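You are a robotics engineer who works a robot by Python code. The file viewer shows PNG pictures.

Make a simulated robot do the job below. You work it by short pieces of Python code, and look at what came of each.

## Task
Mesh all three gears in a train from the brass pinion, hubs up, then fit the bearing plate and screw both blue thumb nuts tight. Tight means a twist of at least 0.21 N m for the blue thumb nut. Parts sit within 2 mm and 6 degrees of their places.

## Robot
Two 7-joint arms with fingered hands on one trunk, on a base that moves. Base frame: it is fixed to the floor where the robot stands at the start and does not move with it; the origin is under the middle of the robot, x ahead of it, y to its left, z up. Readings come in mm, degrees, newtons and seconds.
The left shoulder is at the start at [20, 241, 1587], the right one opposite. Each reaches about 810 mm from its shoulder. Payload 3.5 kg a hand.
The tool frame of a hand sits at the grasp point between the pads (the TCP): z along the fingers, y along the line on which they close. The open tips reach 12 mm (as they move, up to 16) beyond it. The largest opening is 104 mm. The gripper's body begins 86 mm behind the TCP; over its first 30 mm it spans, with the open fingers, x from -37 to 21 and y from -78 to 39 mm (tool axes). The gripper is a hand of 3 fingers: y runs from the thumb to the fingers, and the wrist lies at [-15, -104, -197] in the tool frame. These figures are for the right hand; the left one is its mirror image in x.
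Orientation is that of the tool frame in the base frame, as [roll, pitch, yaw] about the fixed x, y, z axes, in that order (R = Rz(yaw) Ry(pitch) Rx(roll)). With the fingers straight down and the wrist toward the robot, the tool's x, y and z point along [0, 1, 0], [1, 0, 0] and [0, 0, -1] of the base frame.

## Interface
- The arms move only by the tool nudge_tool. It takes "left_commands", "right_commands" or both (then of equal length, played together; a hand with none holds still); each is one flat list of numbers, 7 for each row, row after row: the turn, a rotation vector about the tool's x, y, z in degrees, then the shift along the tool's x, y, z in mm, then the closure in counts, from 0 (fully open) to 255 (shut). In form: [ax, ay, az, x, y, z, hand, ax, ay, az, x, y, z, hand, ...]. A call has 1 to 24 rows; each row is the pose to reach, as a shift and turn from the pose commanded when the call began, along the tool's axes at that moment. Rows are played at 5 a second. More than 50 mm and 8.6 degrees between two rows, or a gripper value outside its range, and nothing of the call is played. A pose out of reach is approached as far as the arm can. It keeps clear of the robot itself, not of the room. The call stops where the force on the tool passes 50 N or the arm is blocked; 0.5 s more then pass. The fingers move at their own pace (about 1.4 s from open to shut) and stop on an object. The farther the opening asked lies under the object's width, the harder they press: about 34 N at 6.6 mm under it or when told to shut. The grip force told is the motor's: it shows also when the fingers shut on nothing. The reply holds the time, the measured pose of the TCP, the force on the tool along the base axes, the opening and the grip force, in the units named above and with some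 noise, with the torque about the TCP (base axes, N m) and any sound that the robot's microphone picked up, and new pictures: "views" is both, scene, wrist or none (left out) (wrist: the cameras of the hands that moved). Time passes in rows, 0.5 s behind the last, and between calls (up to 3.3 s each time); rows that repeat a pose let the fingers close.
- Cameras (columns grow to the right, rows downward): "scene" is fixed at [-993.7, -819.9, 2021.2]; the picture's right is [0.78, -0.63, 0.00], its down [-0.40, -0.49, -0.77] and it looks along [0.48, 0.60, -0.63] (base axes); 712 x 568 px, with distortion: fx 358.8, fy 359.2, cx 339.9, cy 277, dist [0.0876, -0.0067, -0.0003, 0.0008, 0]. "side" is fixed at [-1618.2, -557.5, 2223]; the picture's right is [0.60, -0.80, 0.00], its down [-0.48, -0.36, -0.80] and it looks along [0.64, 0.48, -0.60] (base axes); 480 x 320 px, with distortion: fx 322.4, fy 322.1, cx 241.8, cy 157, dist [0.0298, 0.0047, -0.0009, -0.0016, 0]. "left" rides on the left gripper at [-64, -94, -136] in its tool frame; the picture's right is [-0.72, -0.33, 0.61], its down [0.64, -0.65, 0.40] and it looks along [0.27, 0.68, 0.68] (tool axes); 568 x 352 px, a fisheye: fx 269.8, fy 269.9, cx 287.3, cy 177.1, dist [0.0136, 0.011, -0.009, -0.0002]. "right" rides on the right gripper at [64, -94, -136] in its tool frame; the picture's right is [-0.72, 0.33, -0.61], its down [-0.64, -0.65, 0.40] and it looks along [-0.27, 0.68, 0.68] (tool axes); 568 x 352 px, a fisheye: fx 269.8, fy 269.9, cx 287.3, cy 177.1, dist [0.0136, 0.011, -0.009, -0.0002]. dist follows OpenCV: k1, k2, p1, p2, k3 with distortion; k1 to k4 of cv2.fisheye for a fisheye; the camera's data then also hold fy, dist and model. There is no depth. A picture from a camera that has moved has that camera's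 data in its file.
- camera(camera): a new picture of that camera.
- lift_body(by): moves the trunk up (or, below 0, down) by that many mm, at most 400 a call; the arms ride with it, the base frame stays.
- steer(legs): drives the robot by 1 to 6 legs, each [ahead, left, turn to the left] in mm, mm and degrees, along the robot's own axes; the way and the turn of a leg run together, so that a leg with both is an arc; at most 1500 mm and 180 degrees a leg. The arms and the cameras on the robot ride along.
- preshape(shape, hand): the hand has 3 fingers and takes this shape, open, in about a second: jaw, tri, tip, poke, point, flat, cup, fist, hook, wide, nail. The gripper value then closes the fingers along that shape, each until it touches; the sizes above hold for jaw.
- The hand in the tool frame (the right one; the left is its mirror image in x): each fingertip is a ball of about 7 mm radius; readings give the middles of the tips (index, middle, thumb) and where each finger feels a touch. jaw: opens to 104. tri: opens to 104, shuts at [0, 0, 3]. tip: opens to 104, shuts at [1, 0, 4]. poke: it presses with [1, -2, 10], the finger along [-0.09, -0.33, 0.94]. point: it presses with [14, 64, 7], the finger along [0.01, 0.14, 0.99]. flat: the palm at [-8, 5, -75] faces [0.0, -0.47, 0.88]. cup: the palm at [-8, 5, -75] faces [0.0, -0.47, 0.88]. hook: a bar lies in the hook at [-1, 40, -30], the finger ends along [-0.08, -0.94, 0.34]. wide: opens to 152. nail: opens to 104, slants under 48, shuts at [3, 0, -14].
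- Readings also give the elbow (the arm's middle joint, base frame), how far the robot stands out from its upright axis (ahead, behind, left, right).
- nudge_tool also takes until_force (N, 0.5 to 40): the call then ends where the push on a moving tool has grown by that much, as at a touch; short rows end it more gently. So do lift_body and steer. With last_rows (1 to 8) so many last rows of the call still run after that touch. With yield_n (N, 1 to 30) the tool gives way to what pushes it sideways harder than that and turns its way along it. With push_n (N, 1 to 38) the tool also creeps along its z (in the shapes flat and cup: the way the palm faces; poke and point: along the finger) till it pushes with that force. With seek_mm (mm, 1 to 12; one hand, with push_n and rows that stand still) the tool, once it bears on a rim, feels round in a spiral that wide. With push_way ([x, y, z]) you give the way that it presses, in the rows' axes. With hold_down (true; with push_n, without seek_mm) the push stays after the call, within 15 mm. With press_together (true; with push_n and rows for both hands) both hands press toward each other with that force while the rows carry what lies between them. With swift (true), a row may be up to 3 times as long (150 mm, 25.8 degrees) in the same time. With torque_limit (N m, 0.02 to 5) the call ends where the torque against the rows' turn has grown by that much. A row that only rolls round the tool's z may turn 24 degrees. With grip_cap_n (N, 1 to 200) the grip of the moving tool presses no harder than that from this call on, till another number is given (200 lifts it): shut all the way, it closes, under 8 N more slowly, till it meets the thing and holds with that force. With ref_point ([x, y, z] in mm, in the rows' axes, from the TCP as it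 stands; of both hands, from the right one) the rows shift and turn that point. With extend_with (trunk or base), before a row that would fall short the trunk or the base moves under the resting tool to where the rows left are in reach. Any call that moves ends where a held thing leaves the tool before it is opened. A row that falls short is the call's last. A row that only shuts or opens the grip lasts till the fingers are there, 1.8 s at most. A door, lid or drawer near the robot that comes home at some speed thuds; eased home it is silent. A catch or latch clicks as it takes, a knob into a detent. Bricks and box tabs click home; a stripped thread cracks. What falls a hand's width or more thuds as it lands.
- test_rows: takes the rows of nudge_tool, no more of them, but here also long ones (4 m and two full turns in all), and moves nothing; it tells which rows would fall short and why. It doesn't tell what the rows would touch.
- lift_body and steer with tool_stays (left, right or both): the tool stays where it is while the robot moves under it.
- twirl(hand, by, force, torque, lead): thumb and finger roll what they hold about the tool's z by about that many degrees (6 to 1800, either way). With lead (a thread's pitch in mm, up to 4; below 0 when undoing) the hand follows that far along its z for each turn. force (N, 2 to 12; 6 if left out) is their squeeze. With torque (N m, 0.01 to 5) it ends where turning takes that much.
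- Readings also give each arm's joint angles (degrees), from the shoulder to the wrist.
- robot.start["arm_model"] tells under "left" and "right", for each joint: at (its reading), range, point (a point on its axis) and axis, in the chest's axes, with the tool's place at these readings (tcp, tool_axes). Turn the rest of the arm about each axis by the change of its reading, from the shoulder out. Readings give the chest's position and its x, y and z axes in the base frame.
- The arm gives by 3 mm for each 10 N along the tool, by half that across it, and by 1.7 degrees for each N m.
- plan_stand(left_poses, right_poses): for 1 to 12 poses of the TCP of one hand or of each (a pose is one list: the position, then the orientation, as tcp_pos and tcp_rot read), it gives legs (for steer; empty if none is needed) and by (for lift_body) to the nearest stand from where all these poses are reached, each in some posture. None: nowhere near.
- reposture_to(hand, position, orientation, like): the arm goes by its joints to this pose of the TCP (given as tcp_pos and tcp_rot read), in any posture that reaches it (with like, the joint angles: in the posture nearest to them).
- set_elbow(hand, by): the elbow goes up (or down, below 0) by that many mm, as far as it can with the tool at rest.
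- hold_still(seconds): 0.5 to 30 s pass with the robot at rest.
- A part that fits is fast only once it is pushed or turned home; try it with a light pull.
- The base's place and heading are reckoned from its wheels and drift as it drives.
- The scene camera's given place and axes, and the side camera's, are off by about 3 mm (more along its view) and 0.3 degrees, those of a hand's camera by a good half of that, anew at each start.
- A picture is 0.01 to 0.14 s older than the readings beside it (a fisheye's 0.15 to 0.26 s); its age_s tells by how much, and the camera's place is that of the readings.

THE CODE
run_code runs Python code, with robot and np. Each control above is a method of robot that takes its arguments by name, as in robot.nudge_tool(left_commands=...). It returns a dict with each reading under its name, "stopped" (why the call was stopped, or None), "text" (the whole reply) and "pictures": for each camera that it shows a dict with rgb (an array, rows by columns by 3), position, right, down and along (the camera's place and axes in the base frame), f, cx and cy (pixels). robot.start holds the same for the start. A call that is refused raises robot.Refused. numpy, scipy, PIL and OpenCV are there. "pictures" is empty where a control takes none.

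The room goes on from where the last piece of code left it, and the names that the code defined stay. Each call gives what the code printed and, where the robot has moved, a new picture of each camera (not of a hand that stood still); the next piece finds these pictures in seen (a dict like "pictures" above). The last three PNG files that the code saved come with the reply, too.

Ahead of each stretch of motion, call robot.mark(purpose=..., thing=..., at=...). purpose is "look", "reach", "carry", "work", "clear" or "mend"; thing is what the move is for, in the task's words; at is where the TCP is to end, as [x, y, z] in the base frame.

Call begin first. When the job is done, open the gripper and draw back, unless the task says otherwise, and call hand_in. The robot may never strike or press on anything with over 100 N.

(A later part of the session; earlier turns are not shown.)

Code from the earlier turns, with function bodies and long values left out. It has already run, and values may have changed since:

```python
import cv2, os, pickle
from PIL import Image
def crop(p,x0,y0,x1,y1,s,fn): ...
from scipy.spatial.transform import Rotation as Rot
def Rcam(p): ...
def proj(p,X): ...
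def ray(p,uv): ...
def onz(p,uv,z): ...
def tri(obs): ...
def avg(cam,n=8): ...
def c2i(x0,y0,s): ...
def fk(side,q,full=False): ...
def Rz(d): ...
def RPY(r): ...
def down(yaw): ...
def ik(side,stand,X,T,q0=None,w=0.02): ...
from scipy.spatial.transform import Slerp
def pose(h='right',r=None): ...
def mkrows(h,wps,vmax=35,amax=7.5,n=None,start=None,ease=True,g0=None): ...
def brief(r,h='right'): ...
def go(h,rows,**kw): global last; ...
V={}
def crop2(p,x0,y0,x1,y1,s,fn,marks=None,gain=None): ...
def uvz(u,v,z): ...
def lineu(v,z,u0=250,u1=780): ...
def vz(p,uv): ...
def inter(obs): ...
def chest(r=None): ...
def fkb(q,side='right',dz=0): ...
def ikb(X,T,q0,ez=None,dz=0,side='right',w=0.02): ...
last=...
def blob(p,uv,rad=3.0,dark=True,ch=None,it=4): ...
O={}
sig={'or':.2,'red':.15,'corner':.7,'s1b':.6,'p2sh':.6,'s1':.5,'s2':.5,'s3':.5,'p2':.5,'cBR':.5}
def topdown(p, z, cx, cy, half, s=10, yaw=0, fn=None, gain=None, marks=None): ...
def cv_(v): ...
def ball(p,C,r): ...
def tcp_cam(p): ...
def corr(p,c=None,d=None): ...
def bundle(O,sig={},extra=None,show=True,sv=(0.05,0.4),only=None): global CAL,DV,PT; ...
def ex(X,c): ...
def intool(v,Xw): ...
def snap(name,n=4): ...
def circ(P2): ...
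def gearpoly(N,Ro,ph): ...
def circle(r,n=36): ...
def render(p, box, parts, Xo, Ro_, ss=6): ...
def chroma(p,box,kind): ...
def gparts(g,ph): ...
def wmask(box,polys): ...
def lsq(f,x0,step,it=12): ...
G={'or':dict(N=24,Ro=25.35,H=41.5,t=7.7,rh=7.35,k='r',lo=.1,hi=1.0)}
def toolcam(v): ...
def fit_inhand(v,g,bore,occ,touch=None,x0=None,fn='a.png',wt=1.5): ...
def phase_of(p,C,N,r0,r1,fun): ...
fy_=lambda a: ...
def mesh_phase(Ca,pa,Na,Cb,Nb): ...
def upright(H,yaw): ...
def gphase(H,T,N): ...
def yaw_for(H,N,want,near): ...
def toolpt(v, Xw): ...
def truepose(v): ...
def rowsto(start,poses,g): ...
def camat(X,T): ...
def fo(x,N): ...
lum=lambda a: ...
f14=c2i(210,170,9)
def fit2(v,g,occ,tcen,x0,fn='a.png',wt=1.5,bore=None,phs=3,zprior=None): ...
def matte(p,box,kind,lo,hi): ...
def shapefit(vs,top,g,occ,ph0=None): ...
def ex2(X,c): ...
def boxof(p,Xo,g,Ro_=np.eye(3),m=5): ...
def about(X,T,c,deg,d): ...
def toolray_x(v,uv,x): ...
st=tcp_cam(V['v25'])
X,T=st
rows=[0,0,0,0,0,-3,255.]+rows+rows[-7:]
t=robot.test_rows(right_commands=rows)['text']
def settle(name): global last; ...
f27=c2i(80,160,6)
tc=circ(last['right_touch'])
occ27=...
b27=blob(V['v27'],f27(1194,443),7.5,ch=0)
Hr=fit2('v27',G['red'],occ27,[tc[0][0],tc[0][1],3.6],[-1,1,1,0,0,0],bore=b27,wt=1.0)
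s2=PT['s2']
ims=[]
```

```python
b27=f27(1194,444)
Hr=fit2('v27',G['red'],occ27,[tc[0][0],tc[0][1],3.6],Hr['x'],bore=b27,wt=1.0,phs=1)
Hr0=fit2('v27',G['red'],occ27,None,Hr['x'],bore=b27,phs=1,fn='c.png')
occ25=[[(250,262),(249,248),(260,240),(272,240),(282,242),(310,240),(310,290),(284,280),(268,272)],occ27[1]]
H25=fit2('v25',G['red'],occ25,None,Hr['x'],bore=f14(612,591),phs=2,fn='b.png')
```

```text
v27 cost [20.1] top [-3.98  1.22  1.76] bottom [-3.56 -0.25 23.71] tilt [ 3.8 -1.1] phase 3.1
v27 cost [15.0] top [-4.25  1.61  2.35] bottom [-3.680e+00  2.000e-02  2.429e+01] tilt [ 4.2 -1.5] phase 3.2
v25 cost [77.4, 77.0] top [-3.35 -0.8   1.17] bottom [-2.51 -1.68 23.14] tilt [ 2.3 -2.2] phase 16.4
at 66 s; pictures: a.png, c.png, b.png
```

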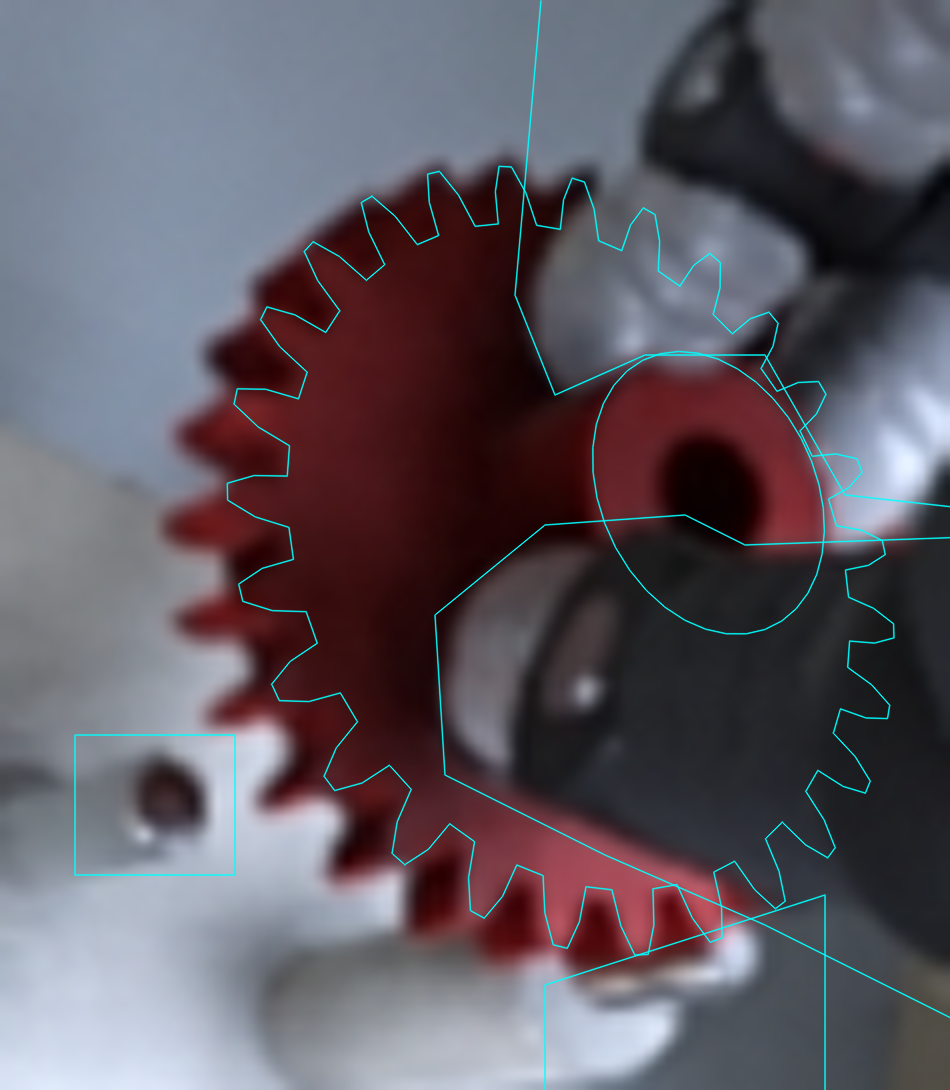

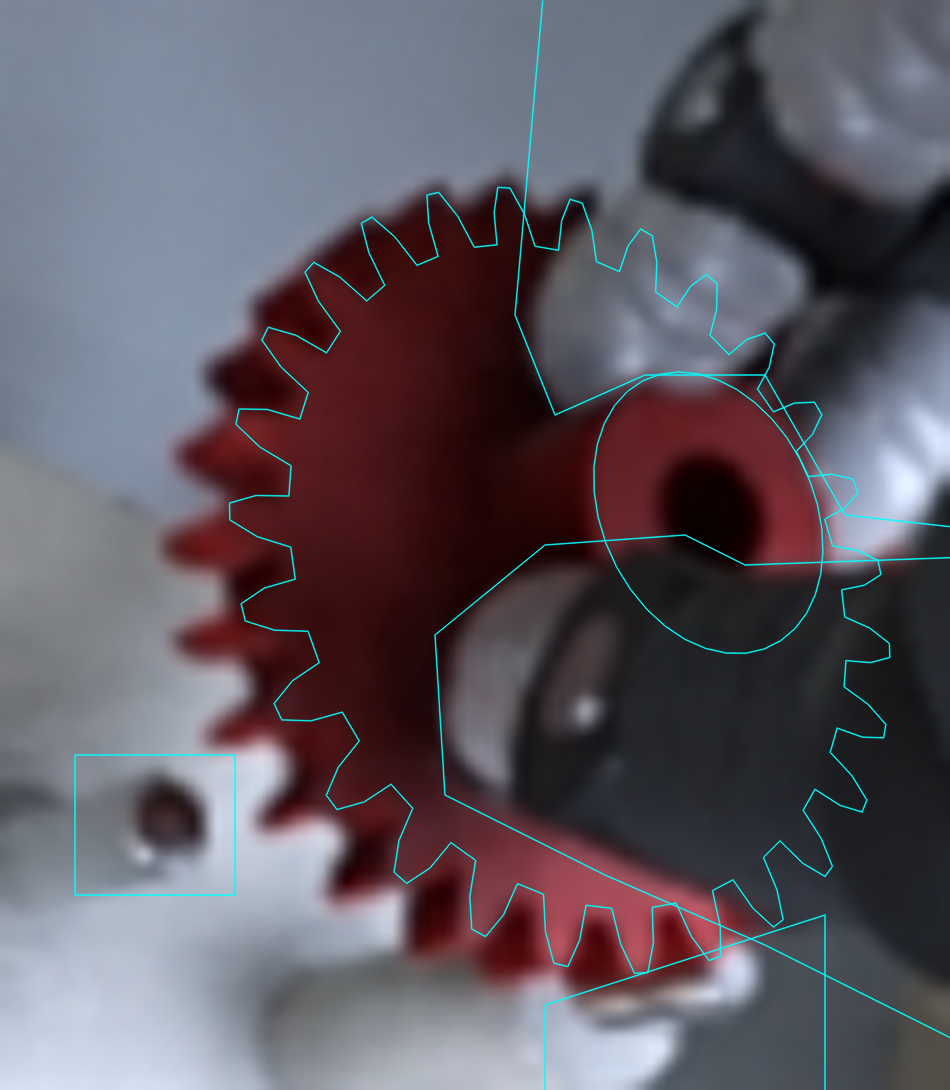

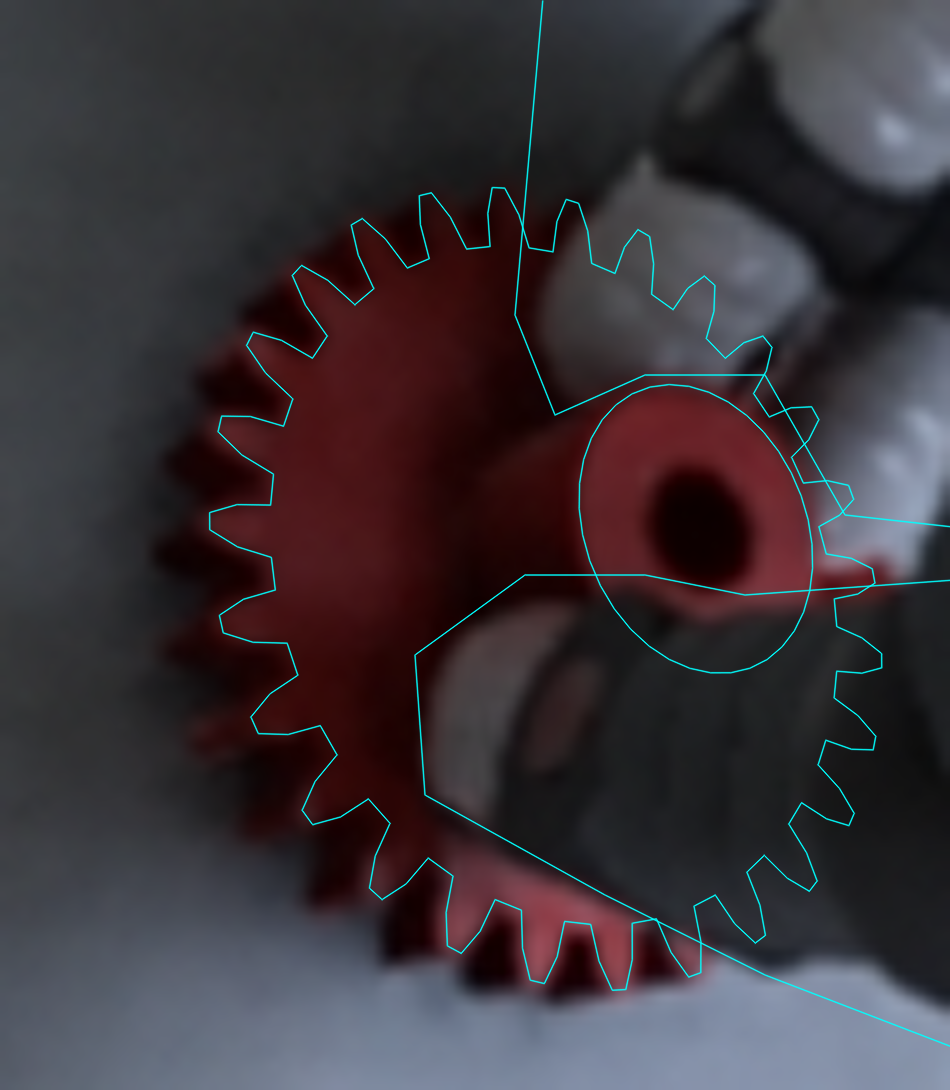

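```python
Hq=dict(Hr); Hq['bot']=np.array([-3.3,-0.6,23.1]); a=Hr['ax']*.85+np.array([0,0,-.15]); Hq['ax']=a/np.linalg.norm(a)
want=mesh_phase(PT['s2'],8,11,PT['s3'],27); yw=yaw_for(Hq,27,want,84); print('want',want,'yaw',yw)
st=truepose('v27'); T=upright(Hq,yw); s3=PT['s3']; b0=st[0]+st[1]@Hq['bot']; print(b0)
sl=Slerp([0,1],Rot.from_matrix([st[1],T]))
poses=[]
for a,c in [(.2,.12),(.42,.28),(.63,.45),(.82,.63),(.95,.82),(1,1)]:
    Ts=sl(a).as_matrix(); poses.append((b0+(np.r_[s3[:2],905]-b0)*[a,a,c]-Ts@Hq['bot'],Ts))
poses+=[(np.r_[s3[:2],z]-T@Hq['bot'],T) for z in (902,899.5,897.5,895.5,893.5,891,888,884,881,878.5,876.5,874.5,872.5,870.5,869,867.5,866)]
rows=rowsto(st,poses,255); t=robot.test_rows(right_commands=rows)['text']; print(len(poses),t)
if 'every row' in t:
    robot.mark(purpose='carry',thing='red gear',at=poses[-3][0].tolist())
    r=go('right',rows,until_force=4); snap('v28')
    X,T_=tcp_cam(V['v28']); print('gear bottom',X+T_@Hq['bot'])
    crop2(V['v28'],110,160,330,330,6,'a.png',marks=[proj(cv_('v28'),PT[k]) for k in ['s1','s2','s3','p2']],gain=(0,220))
```

```text
want 6.8205097360292335 yaw 83.71716204004922
[ 666.0135408  -456.48098437  920.06948339]
23 every row is in reach
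right fingertips at the last pose, as now bent (base frame): [[658.0, -437.0, 886.0], [657.0, -455.0, 886.0], [632.0, -441.0, 886.0]]
stopped: stopped in row 12 (right hand): the force on the tool changed by as much as was asked; the commanded pose now lies on the row's line, as far along as the tool got | t 69.0
  tcp_pos [647.6, -441.0, 920.4];  tcp_rot [176.9, 1.1, 83.8];  contact_force [-0.3, 0.0, 0.7];  moment [-0.02, 0.02, -0.04];  opening 10.4;  finger_force 10.6;  fingertips [[7.1, 10.4, 3.5], [-11.4, 11.3, 2.9], [0.0, -14.8, 2.9]];  joint angles [-33.0, 40.6, 38.4, 107.2, 37.4, -54.8, 20.5];  elbow [251.3, -474.0, 1118.7];
  > right_touch: [[3.9, 6.9, 4.1], [-6.6, 8.8, 3.1], [-0.7, -9.7, 2.6]]
  > right joints allow a turn about the tool's z of: [220.0, -180.0]
  > stopped in row 12 (right hand): the force on the tool changed by as much as was asked; the commanded pose now lies on the row's line, as far along as the tool got
v28 tcp by camera [ 647.8 -441.4  920.5] [176.96   1.09  83.84]
gear bottom [ 648.02297466 -445.19063374  897.45422945]
at 69 s; pictures: scene, right, side, a.png
```

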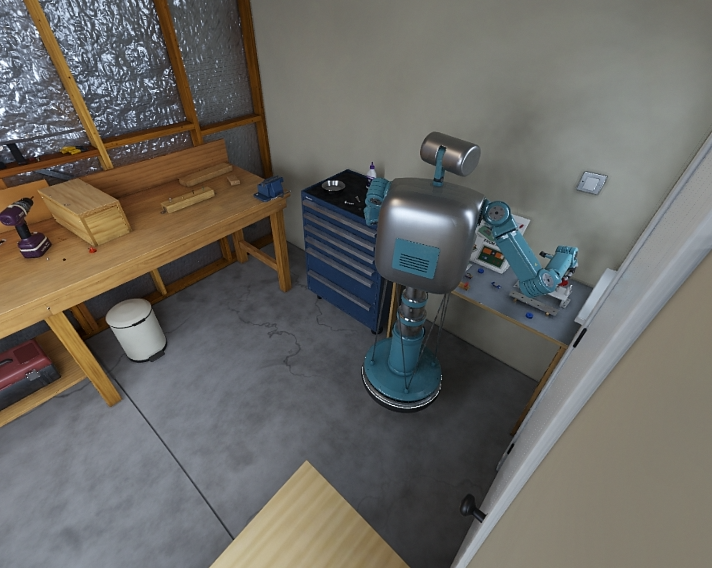

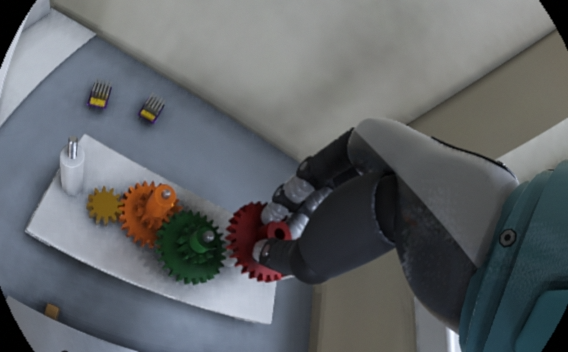

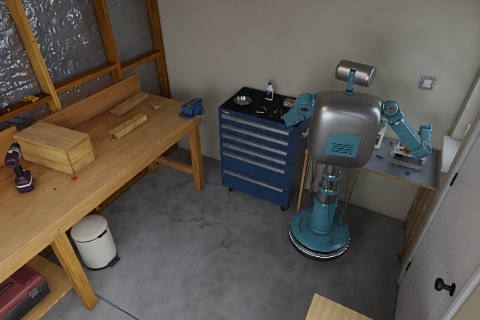

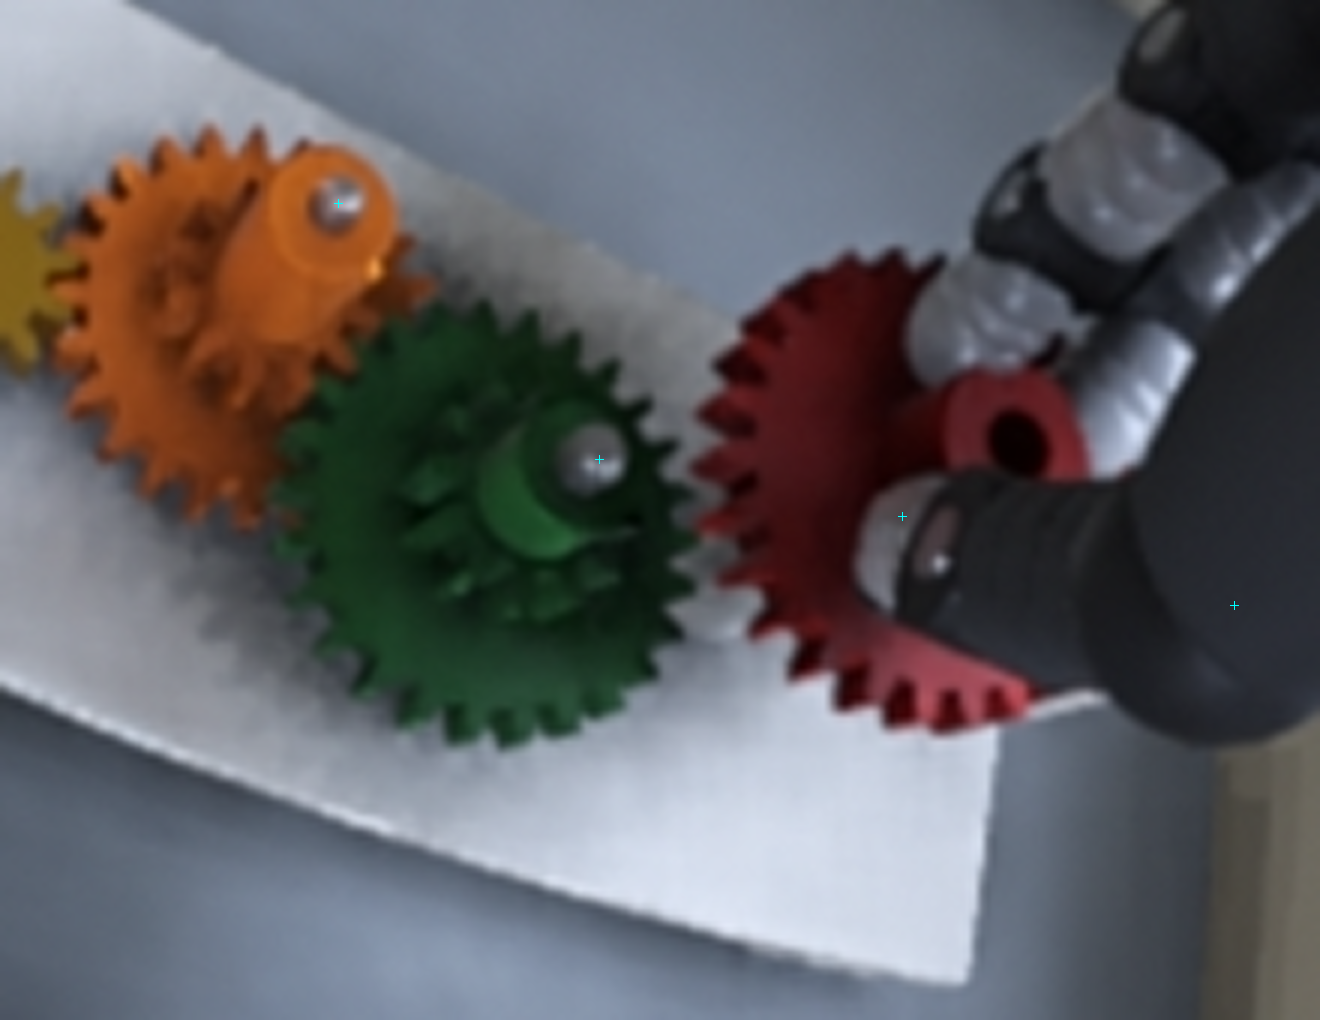

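```python
f28=c2i(110,160,6)
for k,uv in dict(s1=(339,203),s2=(598,456),cFR=(967,984)).items(): O[k]['v28']=f28(*uv)
O['cBL']['v28']=None; del O['cBL']['v28']
bundle(O,sig=sig,extra=ex2,sv=(0.1,0.8),show=False); print(DV['v28'])
occ28=occ27[:2]+[[(200,200),(224,200),(224,300),(200,300)]]
H28=fit2('v28',G['red'],occ28,[-3,-0.5,3.6],Hr['x'],bore=f28(1018,441),wt=1.0,phs=1)
X,T=truepose('v28'); b=X+T@H28['bot']; c=cv_('v28')['position']; b2=c+(b-c)*(897-c[2])/(b[2]-c[2]); print('fit',b,'at tip height',b2,'s3',PT['s3'],'axis',T@H28['ax'],'phase',gphase(H28,T,27))
d=PT['s3']-b2; d[2]=0; print(d)
if np.linalg.norm(d)<3.5:
    st=(X,T)
    path=[X+d*.7+[0,0,1.0],X+d+[0,0,0.8]]+[X+d+[0,0,z] for z in (-0.3,-1.7,-3.3,-5.5,-8.5,-12,-15.5,-18,-20,-22,-24,-26,-28,-29.5,-31)]
    robot.mark(purpose='carry',thing='red gear',at=(X+d+[0,0,-28]).tolist())
    r=go('right',rowsto(st,[(p_,T) for p_ in path],255),until_force=4); snap('v29')
    X,T_=tcp_cam(V['v29']); print('gear bottom',X+T_@Hq['bot'])
    crop2(V['v29'],110,160,330,330,6,'b.png',marks=[proj(cv_('v29'),PT[k]) for k in ['s1','s2','s3','p2']],gain=(0,220))
```

```text
[ 0.03082125  0.00846666 -0.03452548 -0.21087763 -0.05550692  0.08921723]
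v28 cost [15.3] top [-3.84  1.27  0.95] bottom [-3.82 -0.55 22.87] tilt [ 4.7 -0.1] phase 2.8
fit [ 647.70445963 -445.76296065  897.7279633 ] at tip height [ 648.14296674 -446.1458943   897.        ] s3 [ 646.44908842 -446.81168096  896.47563726] axis [0.03171477 0.01423459 0.99939559] phase 6.620577940173373
[-1.69387832 -0.66578665  0.        ]
stopped: stopped in row 13 (right hand): the force on the tool changed by as much as was asked; the commanded pose now lies on the row's line, as far along as the tool got | t 72.0
  tcp_pos [646.7, -442.4, 901.6];  tcp_rot [176.9, 1.0, 83.9];  contact_force [2.0, 1.2, 0.5];  moment [0.06, -0.02, 0.04];  opening 11.9;  finger_force 12.3;  fingertips [[4.7, 10.2, 4.7], [-10.6, 12.0, 4.1], [0.0, -14.8, 2.9]];  joint angles [-32.2, 39.5, 36.3, 104.7, 36.4, -51.9, 19.4];  elbow [253.4, -467.1, 1108.9];
  > right_touch: [[2.7, 7.1, 3.7], [-7.5, 9.4, 2.9], [-0.8, -8.9, 3.6]]
  > right joints allow a turn about the tool's z of: [210.0, -180.0]
  > stopped in row 13 (right hand): the force on the tool changed by as much as was asked; the commanded pose now lies on the row's line, as far along as the tool got
v29 tcp by camera [ 646.  -441.   901.4] [177.02   0.88  84.  ]
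gear bottom [ 646.25111938 -444.64905213  878.39907722]
at 72 s; pictures: scene, right, side, a.png, b.png
```

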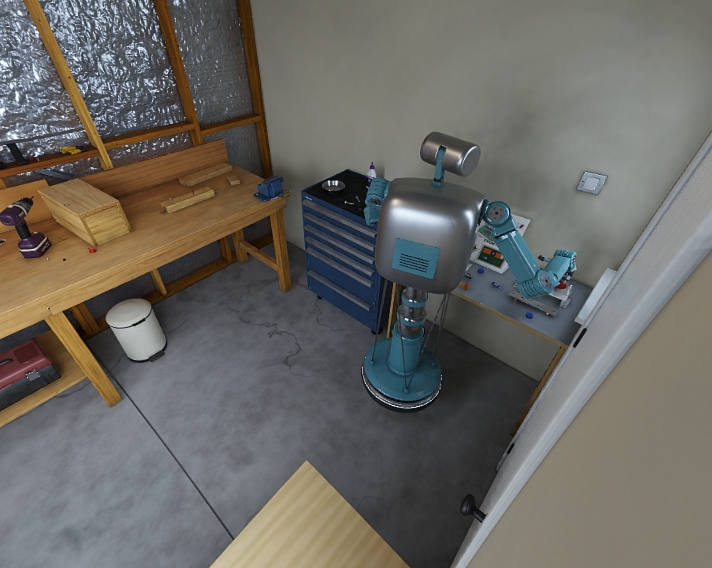

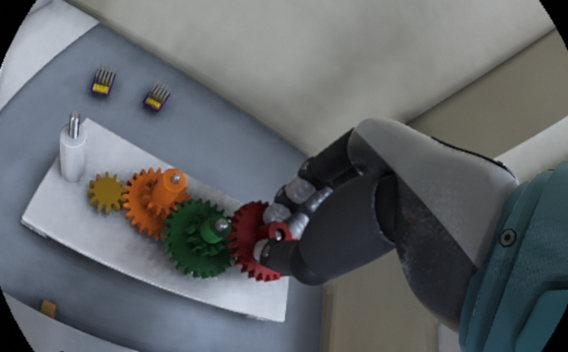

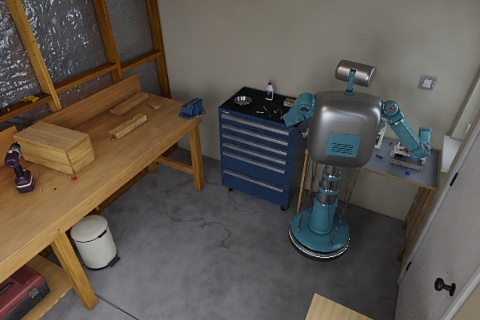

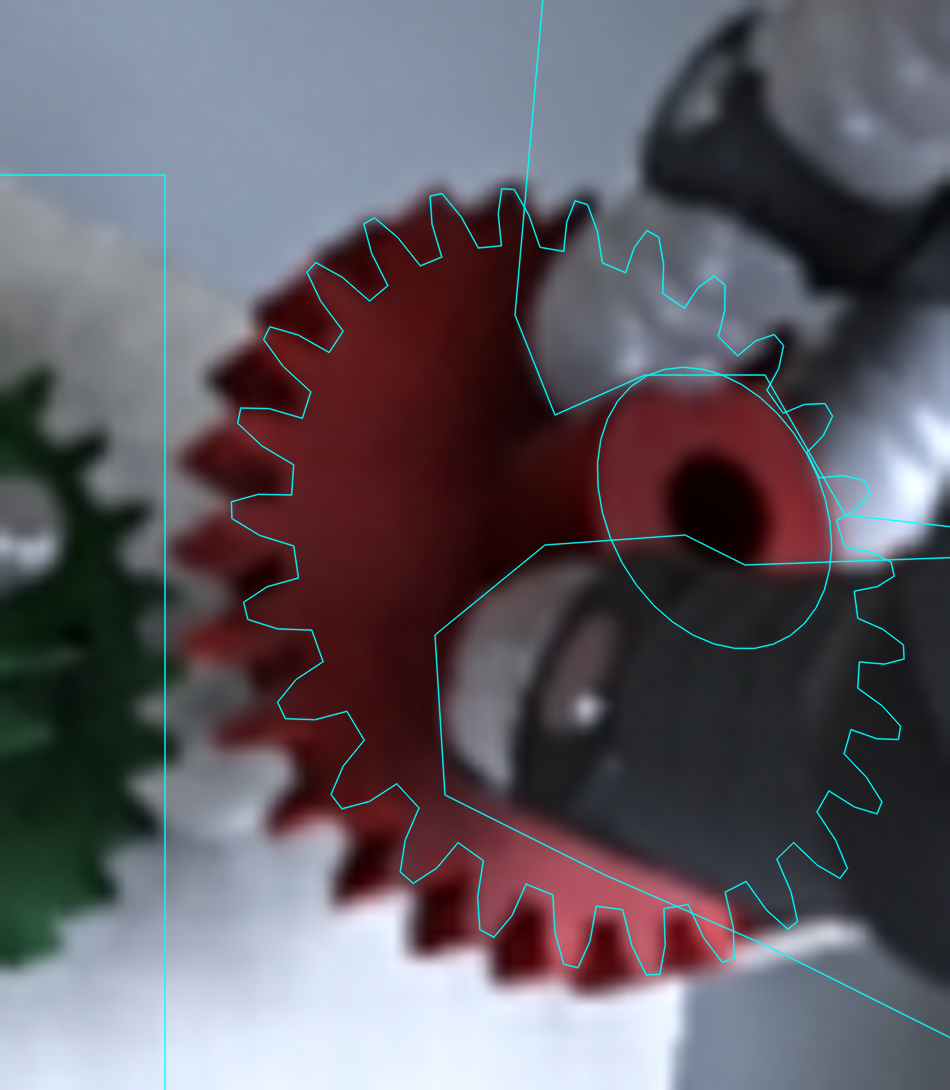

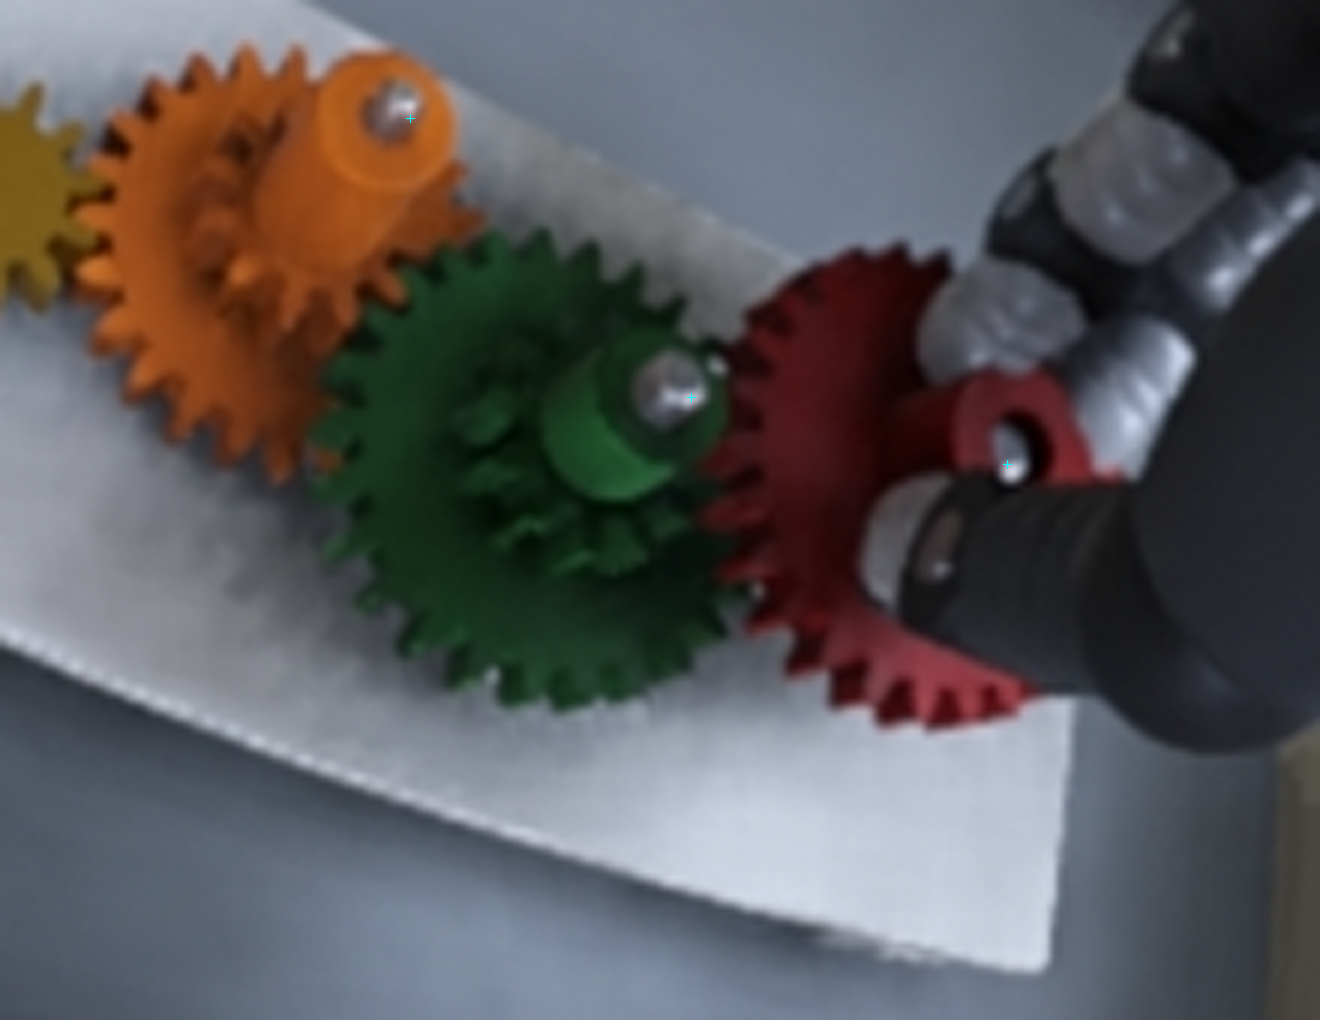

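```python
for k,uv in dict(s1=(402,104),s2=(676,388),cFR=(1046,972)).items(): O[k]['v29']=f28(*uv)
bundle(O,sig=sig,extra=ex2,sv=(0.1,0.8),show=False); print(DV['v29'])
occ29=[[(252,262),(251,246),(262,237),(276,236),(282,239),(310,238),(310,290),(284,277),(268,270)],[(264,180),(261,214),(265,224),(274,220),(286,220),(294,234),(310,236),(310,180)],[(200,200),(236,200),(236,264),(200,264)],[(272,226),(286,226),(286,242),(272,242)]]
H29=fit2('v29',G['red'],occ29,None,H28['x'],bore=f28(1022,443),phs=3)
X,T=truepose('v29'); print('bottom',X+T@H29['bot'],'axis',T@H29['ax'],'phase',gphase(H29,T,27),'want',mesh_phase(PT['s2'],8,11,PT['s3'],27))
p=cv_('v29'); print('green big',phase_of(p,np.r_[PT['s2'][:2],867.5],26,25,27,lambda a:a[:,1]-a[:,0]))
ims=[]
for v in ('v28','v29'):
    im=topdown(cv_(v),877,PT['s2'][0],PT['s2'][1],20,11,gain=(0,130)); q=gearpoly(11,13,np.radians(8)); q=np.c_[(20-q[:,1])*11,(20-q[:,0])*11]
    im2=im.copy(); cv2.polylines(im2,[np.round(q).astype(np.int32)],True,(0,255,255),1,cv2.LINE_AA); ims.append(np.vstack([im,im2]))
Image.fromarray(np.hstack(ims)).save('b.png')
```

```text
[-0.00799001 -0.02470325  0.05340798 -0.13316534 -1.269594   -0.16907154]
v29 cost [12.4, 12.6, 12.4] top [-4.52  1.57  1.19] bottom [-3.27 -0.16 23.08] tilt [ 4.5 -3.3] phase 15.9
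bottom [ 646.60164679 -446.02438206  878.34437559] axis [ 0.02197035 -0.04317819  0.99882578] phase 6.6616768479148245 want 6.8532796837996806
green big (np.float64(2.492374628437088), np.float64(8.148745345553563))
at 72 s; pictures: a.png, b.png
```

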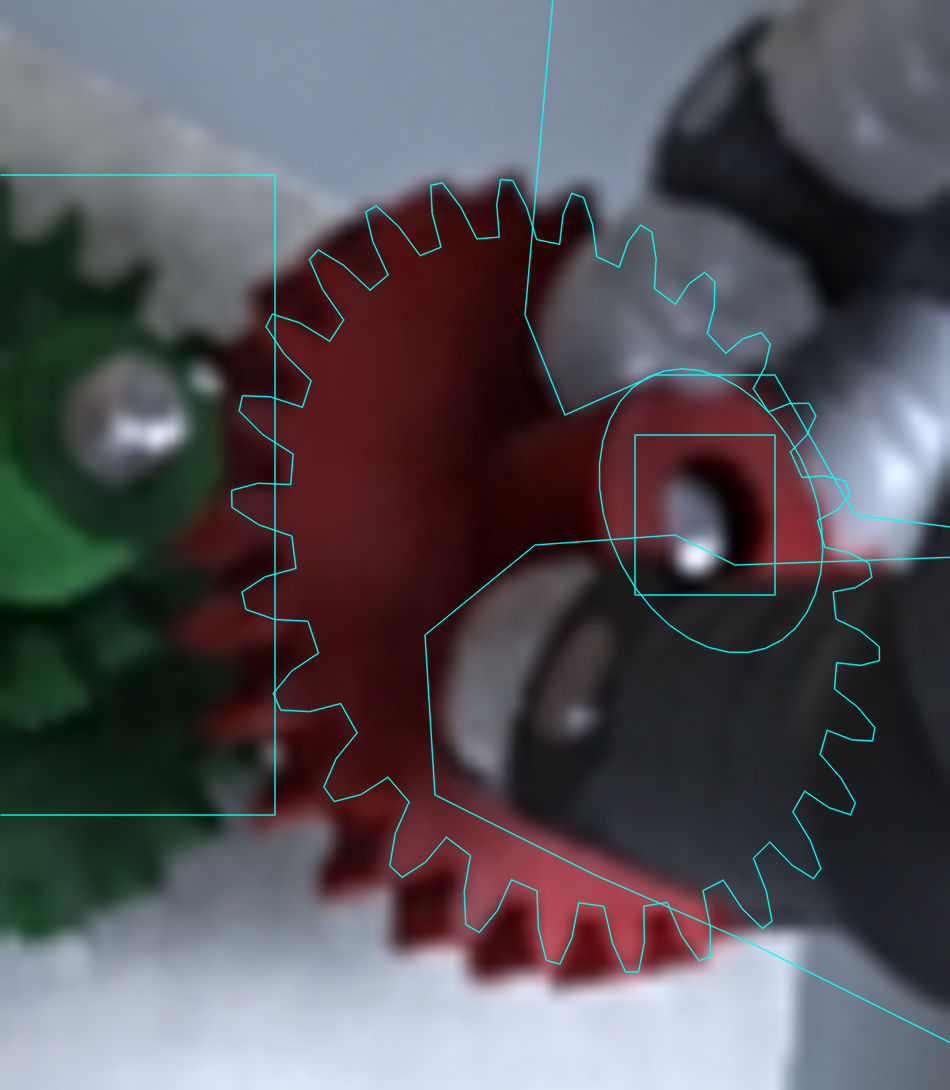

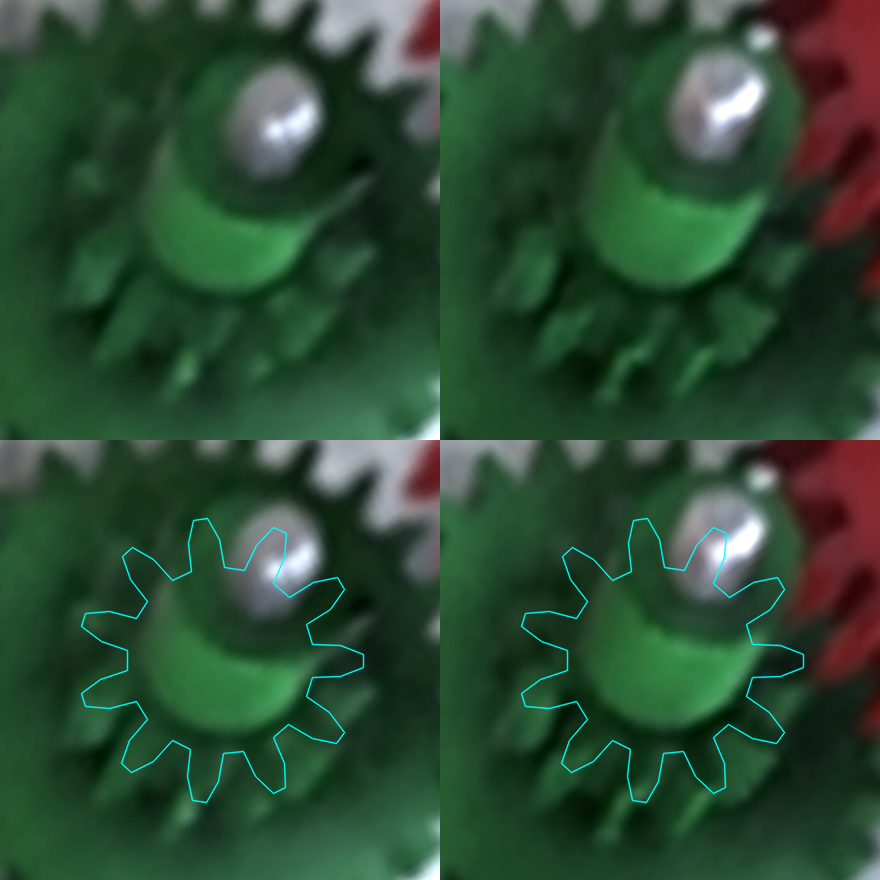

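```python
st=tcp_cam(V['v29']); X,T=st; c=np.r_[PT['s3'][:2],0]
poses=[about(X,T,c,a,np.array([0.4,0,0])) for a in (1,2,2.7,3.2,3,2,1,0,-1,-1,0,1,1.3,1.3)]
robot.mark(purpose='work',thing='red gear',at=(X+[0,0,-9]).tolist())
r=go('right',rowsto(st,poses,255),push_n=3,push_way=(T.T@[0,0,-1.]).tolist()); snap('v30')
X,T_=tcp_cam(V['v30']); print('gear bottom',X+T_@Hq['bot'])
crop2(V['v30'],110,160,330,330,6,'b.png',marks=[proj(cv_('v30'),PT[k]) for k in ['s1','s2','s3','p2']],gain=(0,220))
```

```text
stopped: None | t 75.0
  tcp_pos [646.9, -442.2, 896.9];  tcp_rot [177.0, 0.9, 84.9];  contact_force [2.6, 0.9, 0.8];  moment [0.05, 0.0, 0.02];  opening 10.5;  finger_force 11.9;  fingertips [[5.4, 10.6, 4.4], [-11.2, 11.1, 2.4], [0.0, -14.8, 2.9]];  joint angles [-32.3, 39.7, 35.9, 103.7, 37.4, -50.5, 17.9];  elbow [250.7, -469.0, 1113.2];
  > right_touch: [[4.3, 7.1, 4.4], [-7.1, 7.5, 2.6], [-1.2, -10.4, 4.0]]
  > right joints allow a turn about the tool's z of: [210.0, -180.0]
v30 tcp by camera [ 646.  -441.8  896.6] [176.97   0.86  84.97]
gear bottom [ 646.29329486 -445.52090644  873.562775  ]
at 75 s; pictures: scene, right, side, b.png
```

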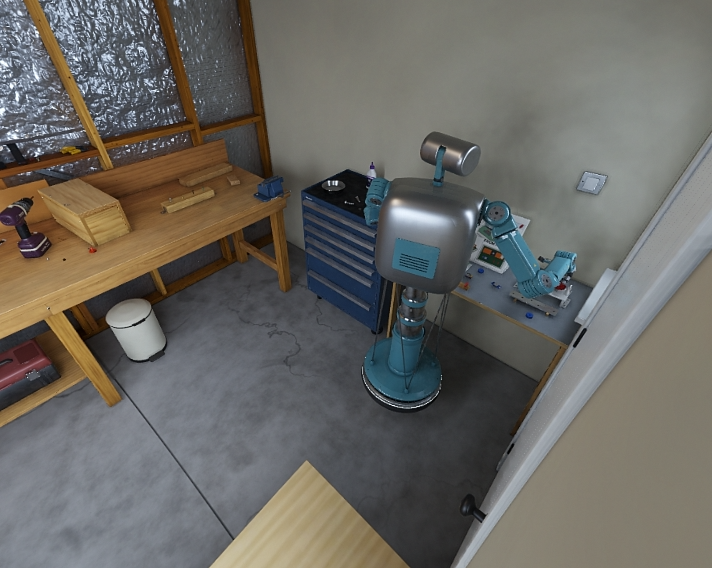

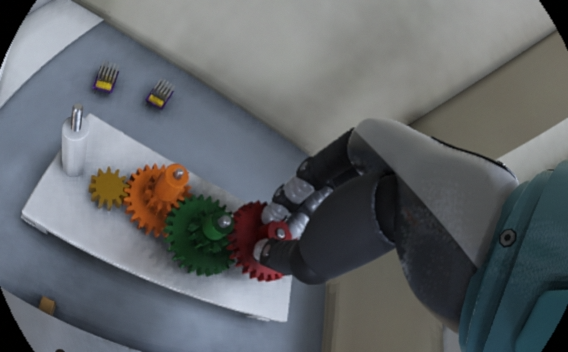

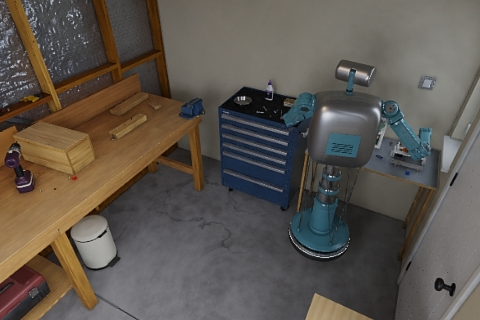

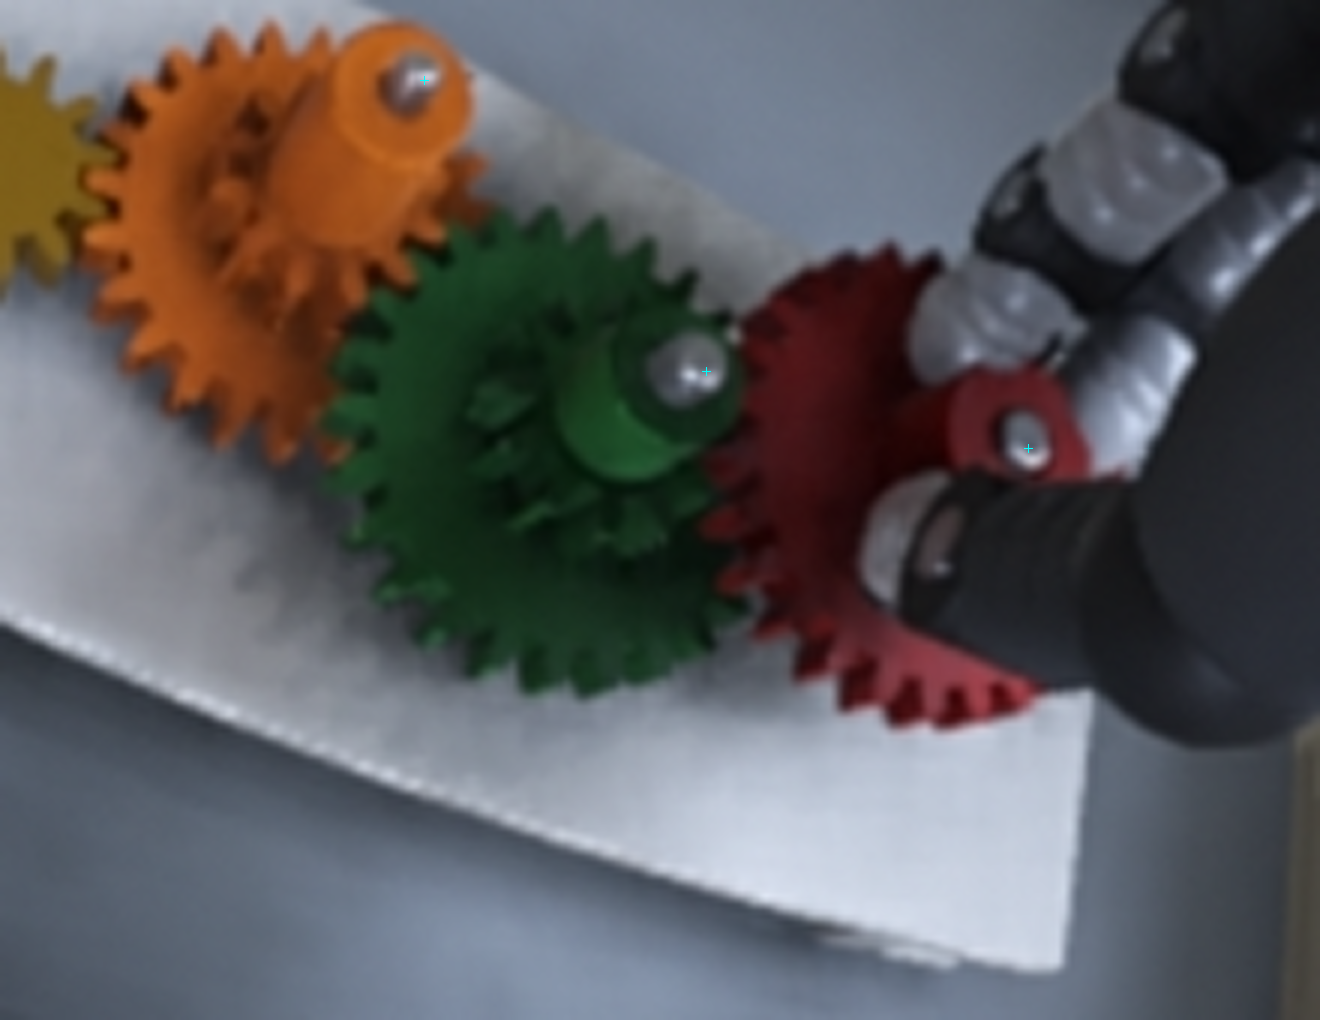

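```python
st=tcp_cam(V['v30']); X,T=st
path=[X+[0.6,0.2,z] for z in (-1.5,-3,-4.3,-5.5,-6.7,-7.8)]
robot.mark(purpose='work',thing='red gear',at=(X+[0,0,-5]).tolist())
r=go('right',rowsto(st,[(p_,T) for p_ in path],255),until_force=5); snap('v31')
X,T_=tcp_cam(V['v31']); print('gear bottom',X+T_@Hq['bot'])
crop2(V['v31'],110,160,330,330,6,'b.png',marks=[proj(cv_('v31'),PT[k]) for k in ['s1','s2','s3','p2']],gain=(0,220))
```

```text
stopped: stopped in row 6 (right hand): the force on the tool changed by as much as was asked; the commanded pose now lies on the row's line, as far along as the tool got | t 76.8
  tcp_pos [647.2, -442.9, 892.7];  tcp_rot [177.2, 0.8, 85.1];  contact_force [1.1, -0.1, 0.9];  moment [0.0, 0.01, 0.0];  opening 11.0;  finger_force 12.5;  fingertips [[6.6, 9.8, 3.0], [-10.6, 11.1, 3.1], [-1.1, -15.1, 3.9]];  joint angles [-31.9, 39.6, 35.2, 103.0, 37.1, -50.1, 17.9];  elbow [256.0, -463.8, 1111.1];
  > right_touch: [[3.4, 6.6, 3.7], [-6.2, 7.9, 2.7], [-1.0, -9.9, 3.2]]
  > right joints allow a turn about the tool's z of: [210.0, -170.0]
  > stopped in row 6 (right hand): the force on the tool changed by as much as was asked; the commanded pose now lies on the row's line, as far along as the tool got
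v31 tcp by camera [ 647.  -441.   893.3] [177.09   0.85  85.06]
gear bottom [ 647.30949288 -444.70059324  870.23864181]
at 77 s; pictures: scene, right, side, b.png
```

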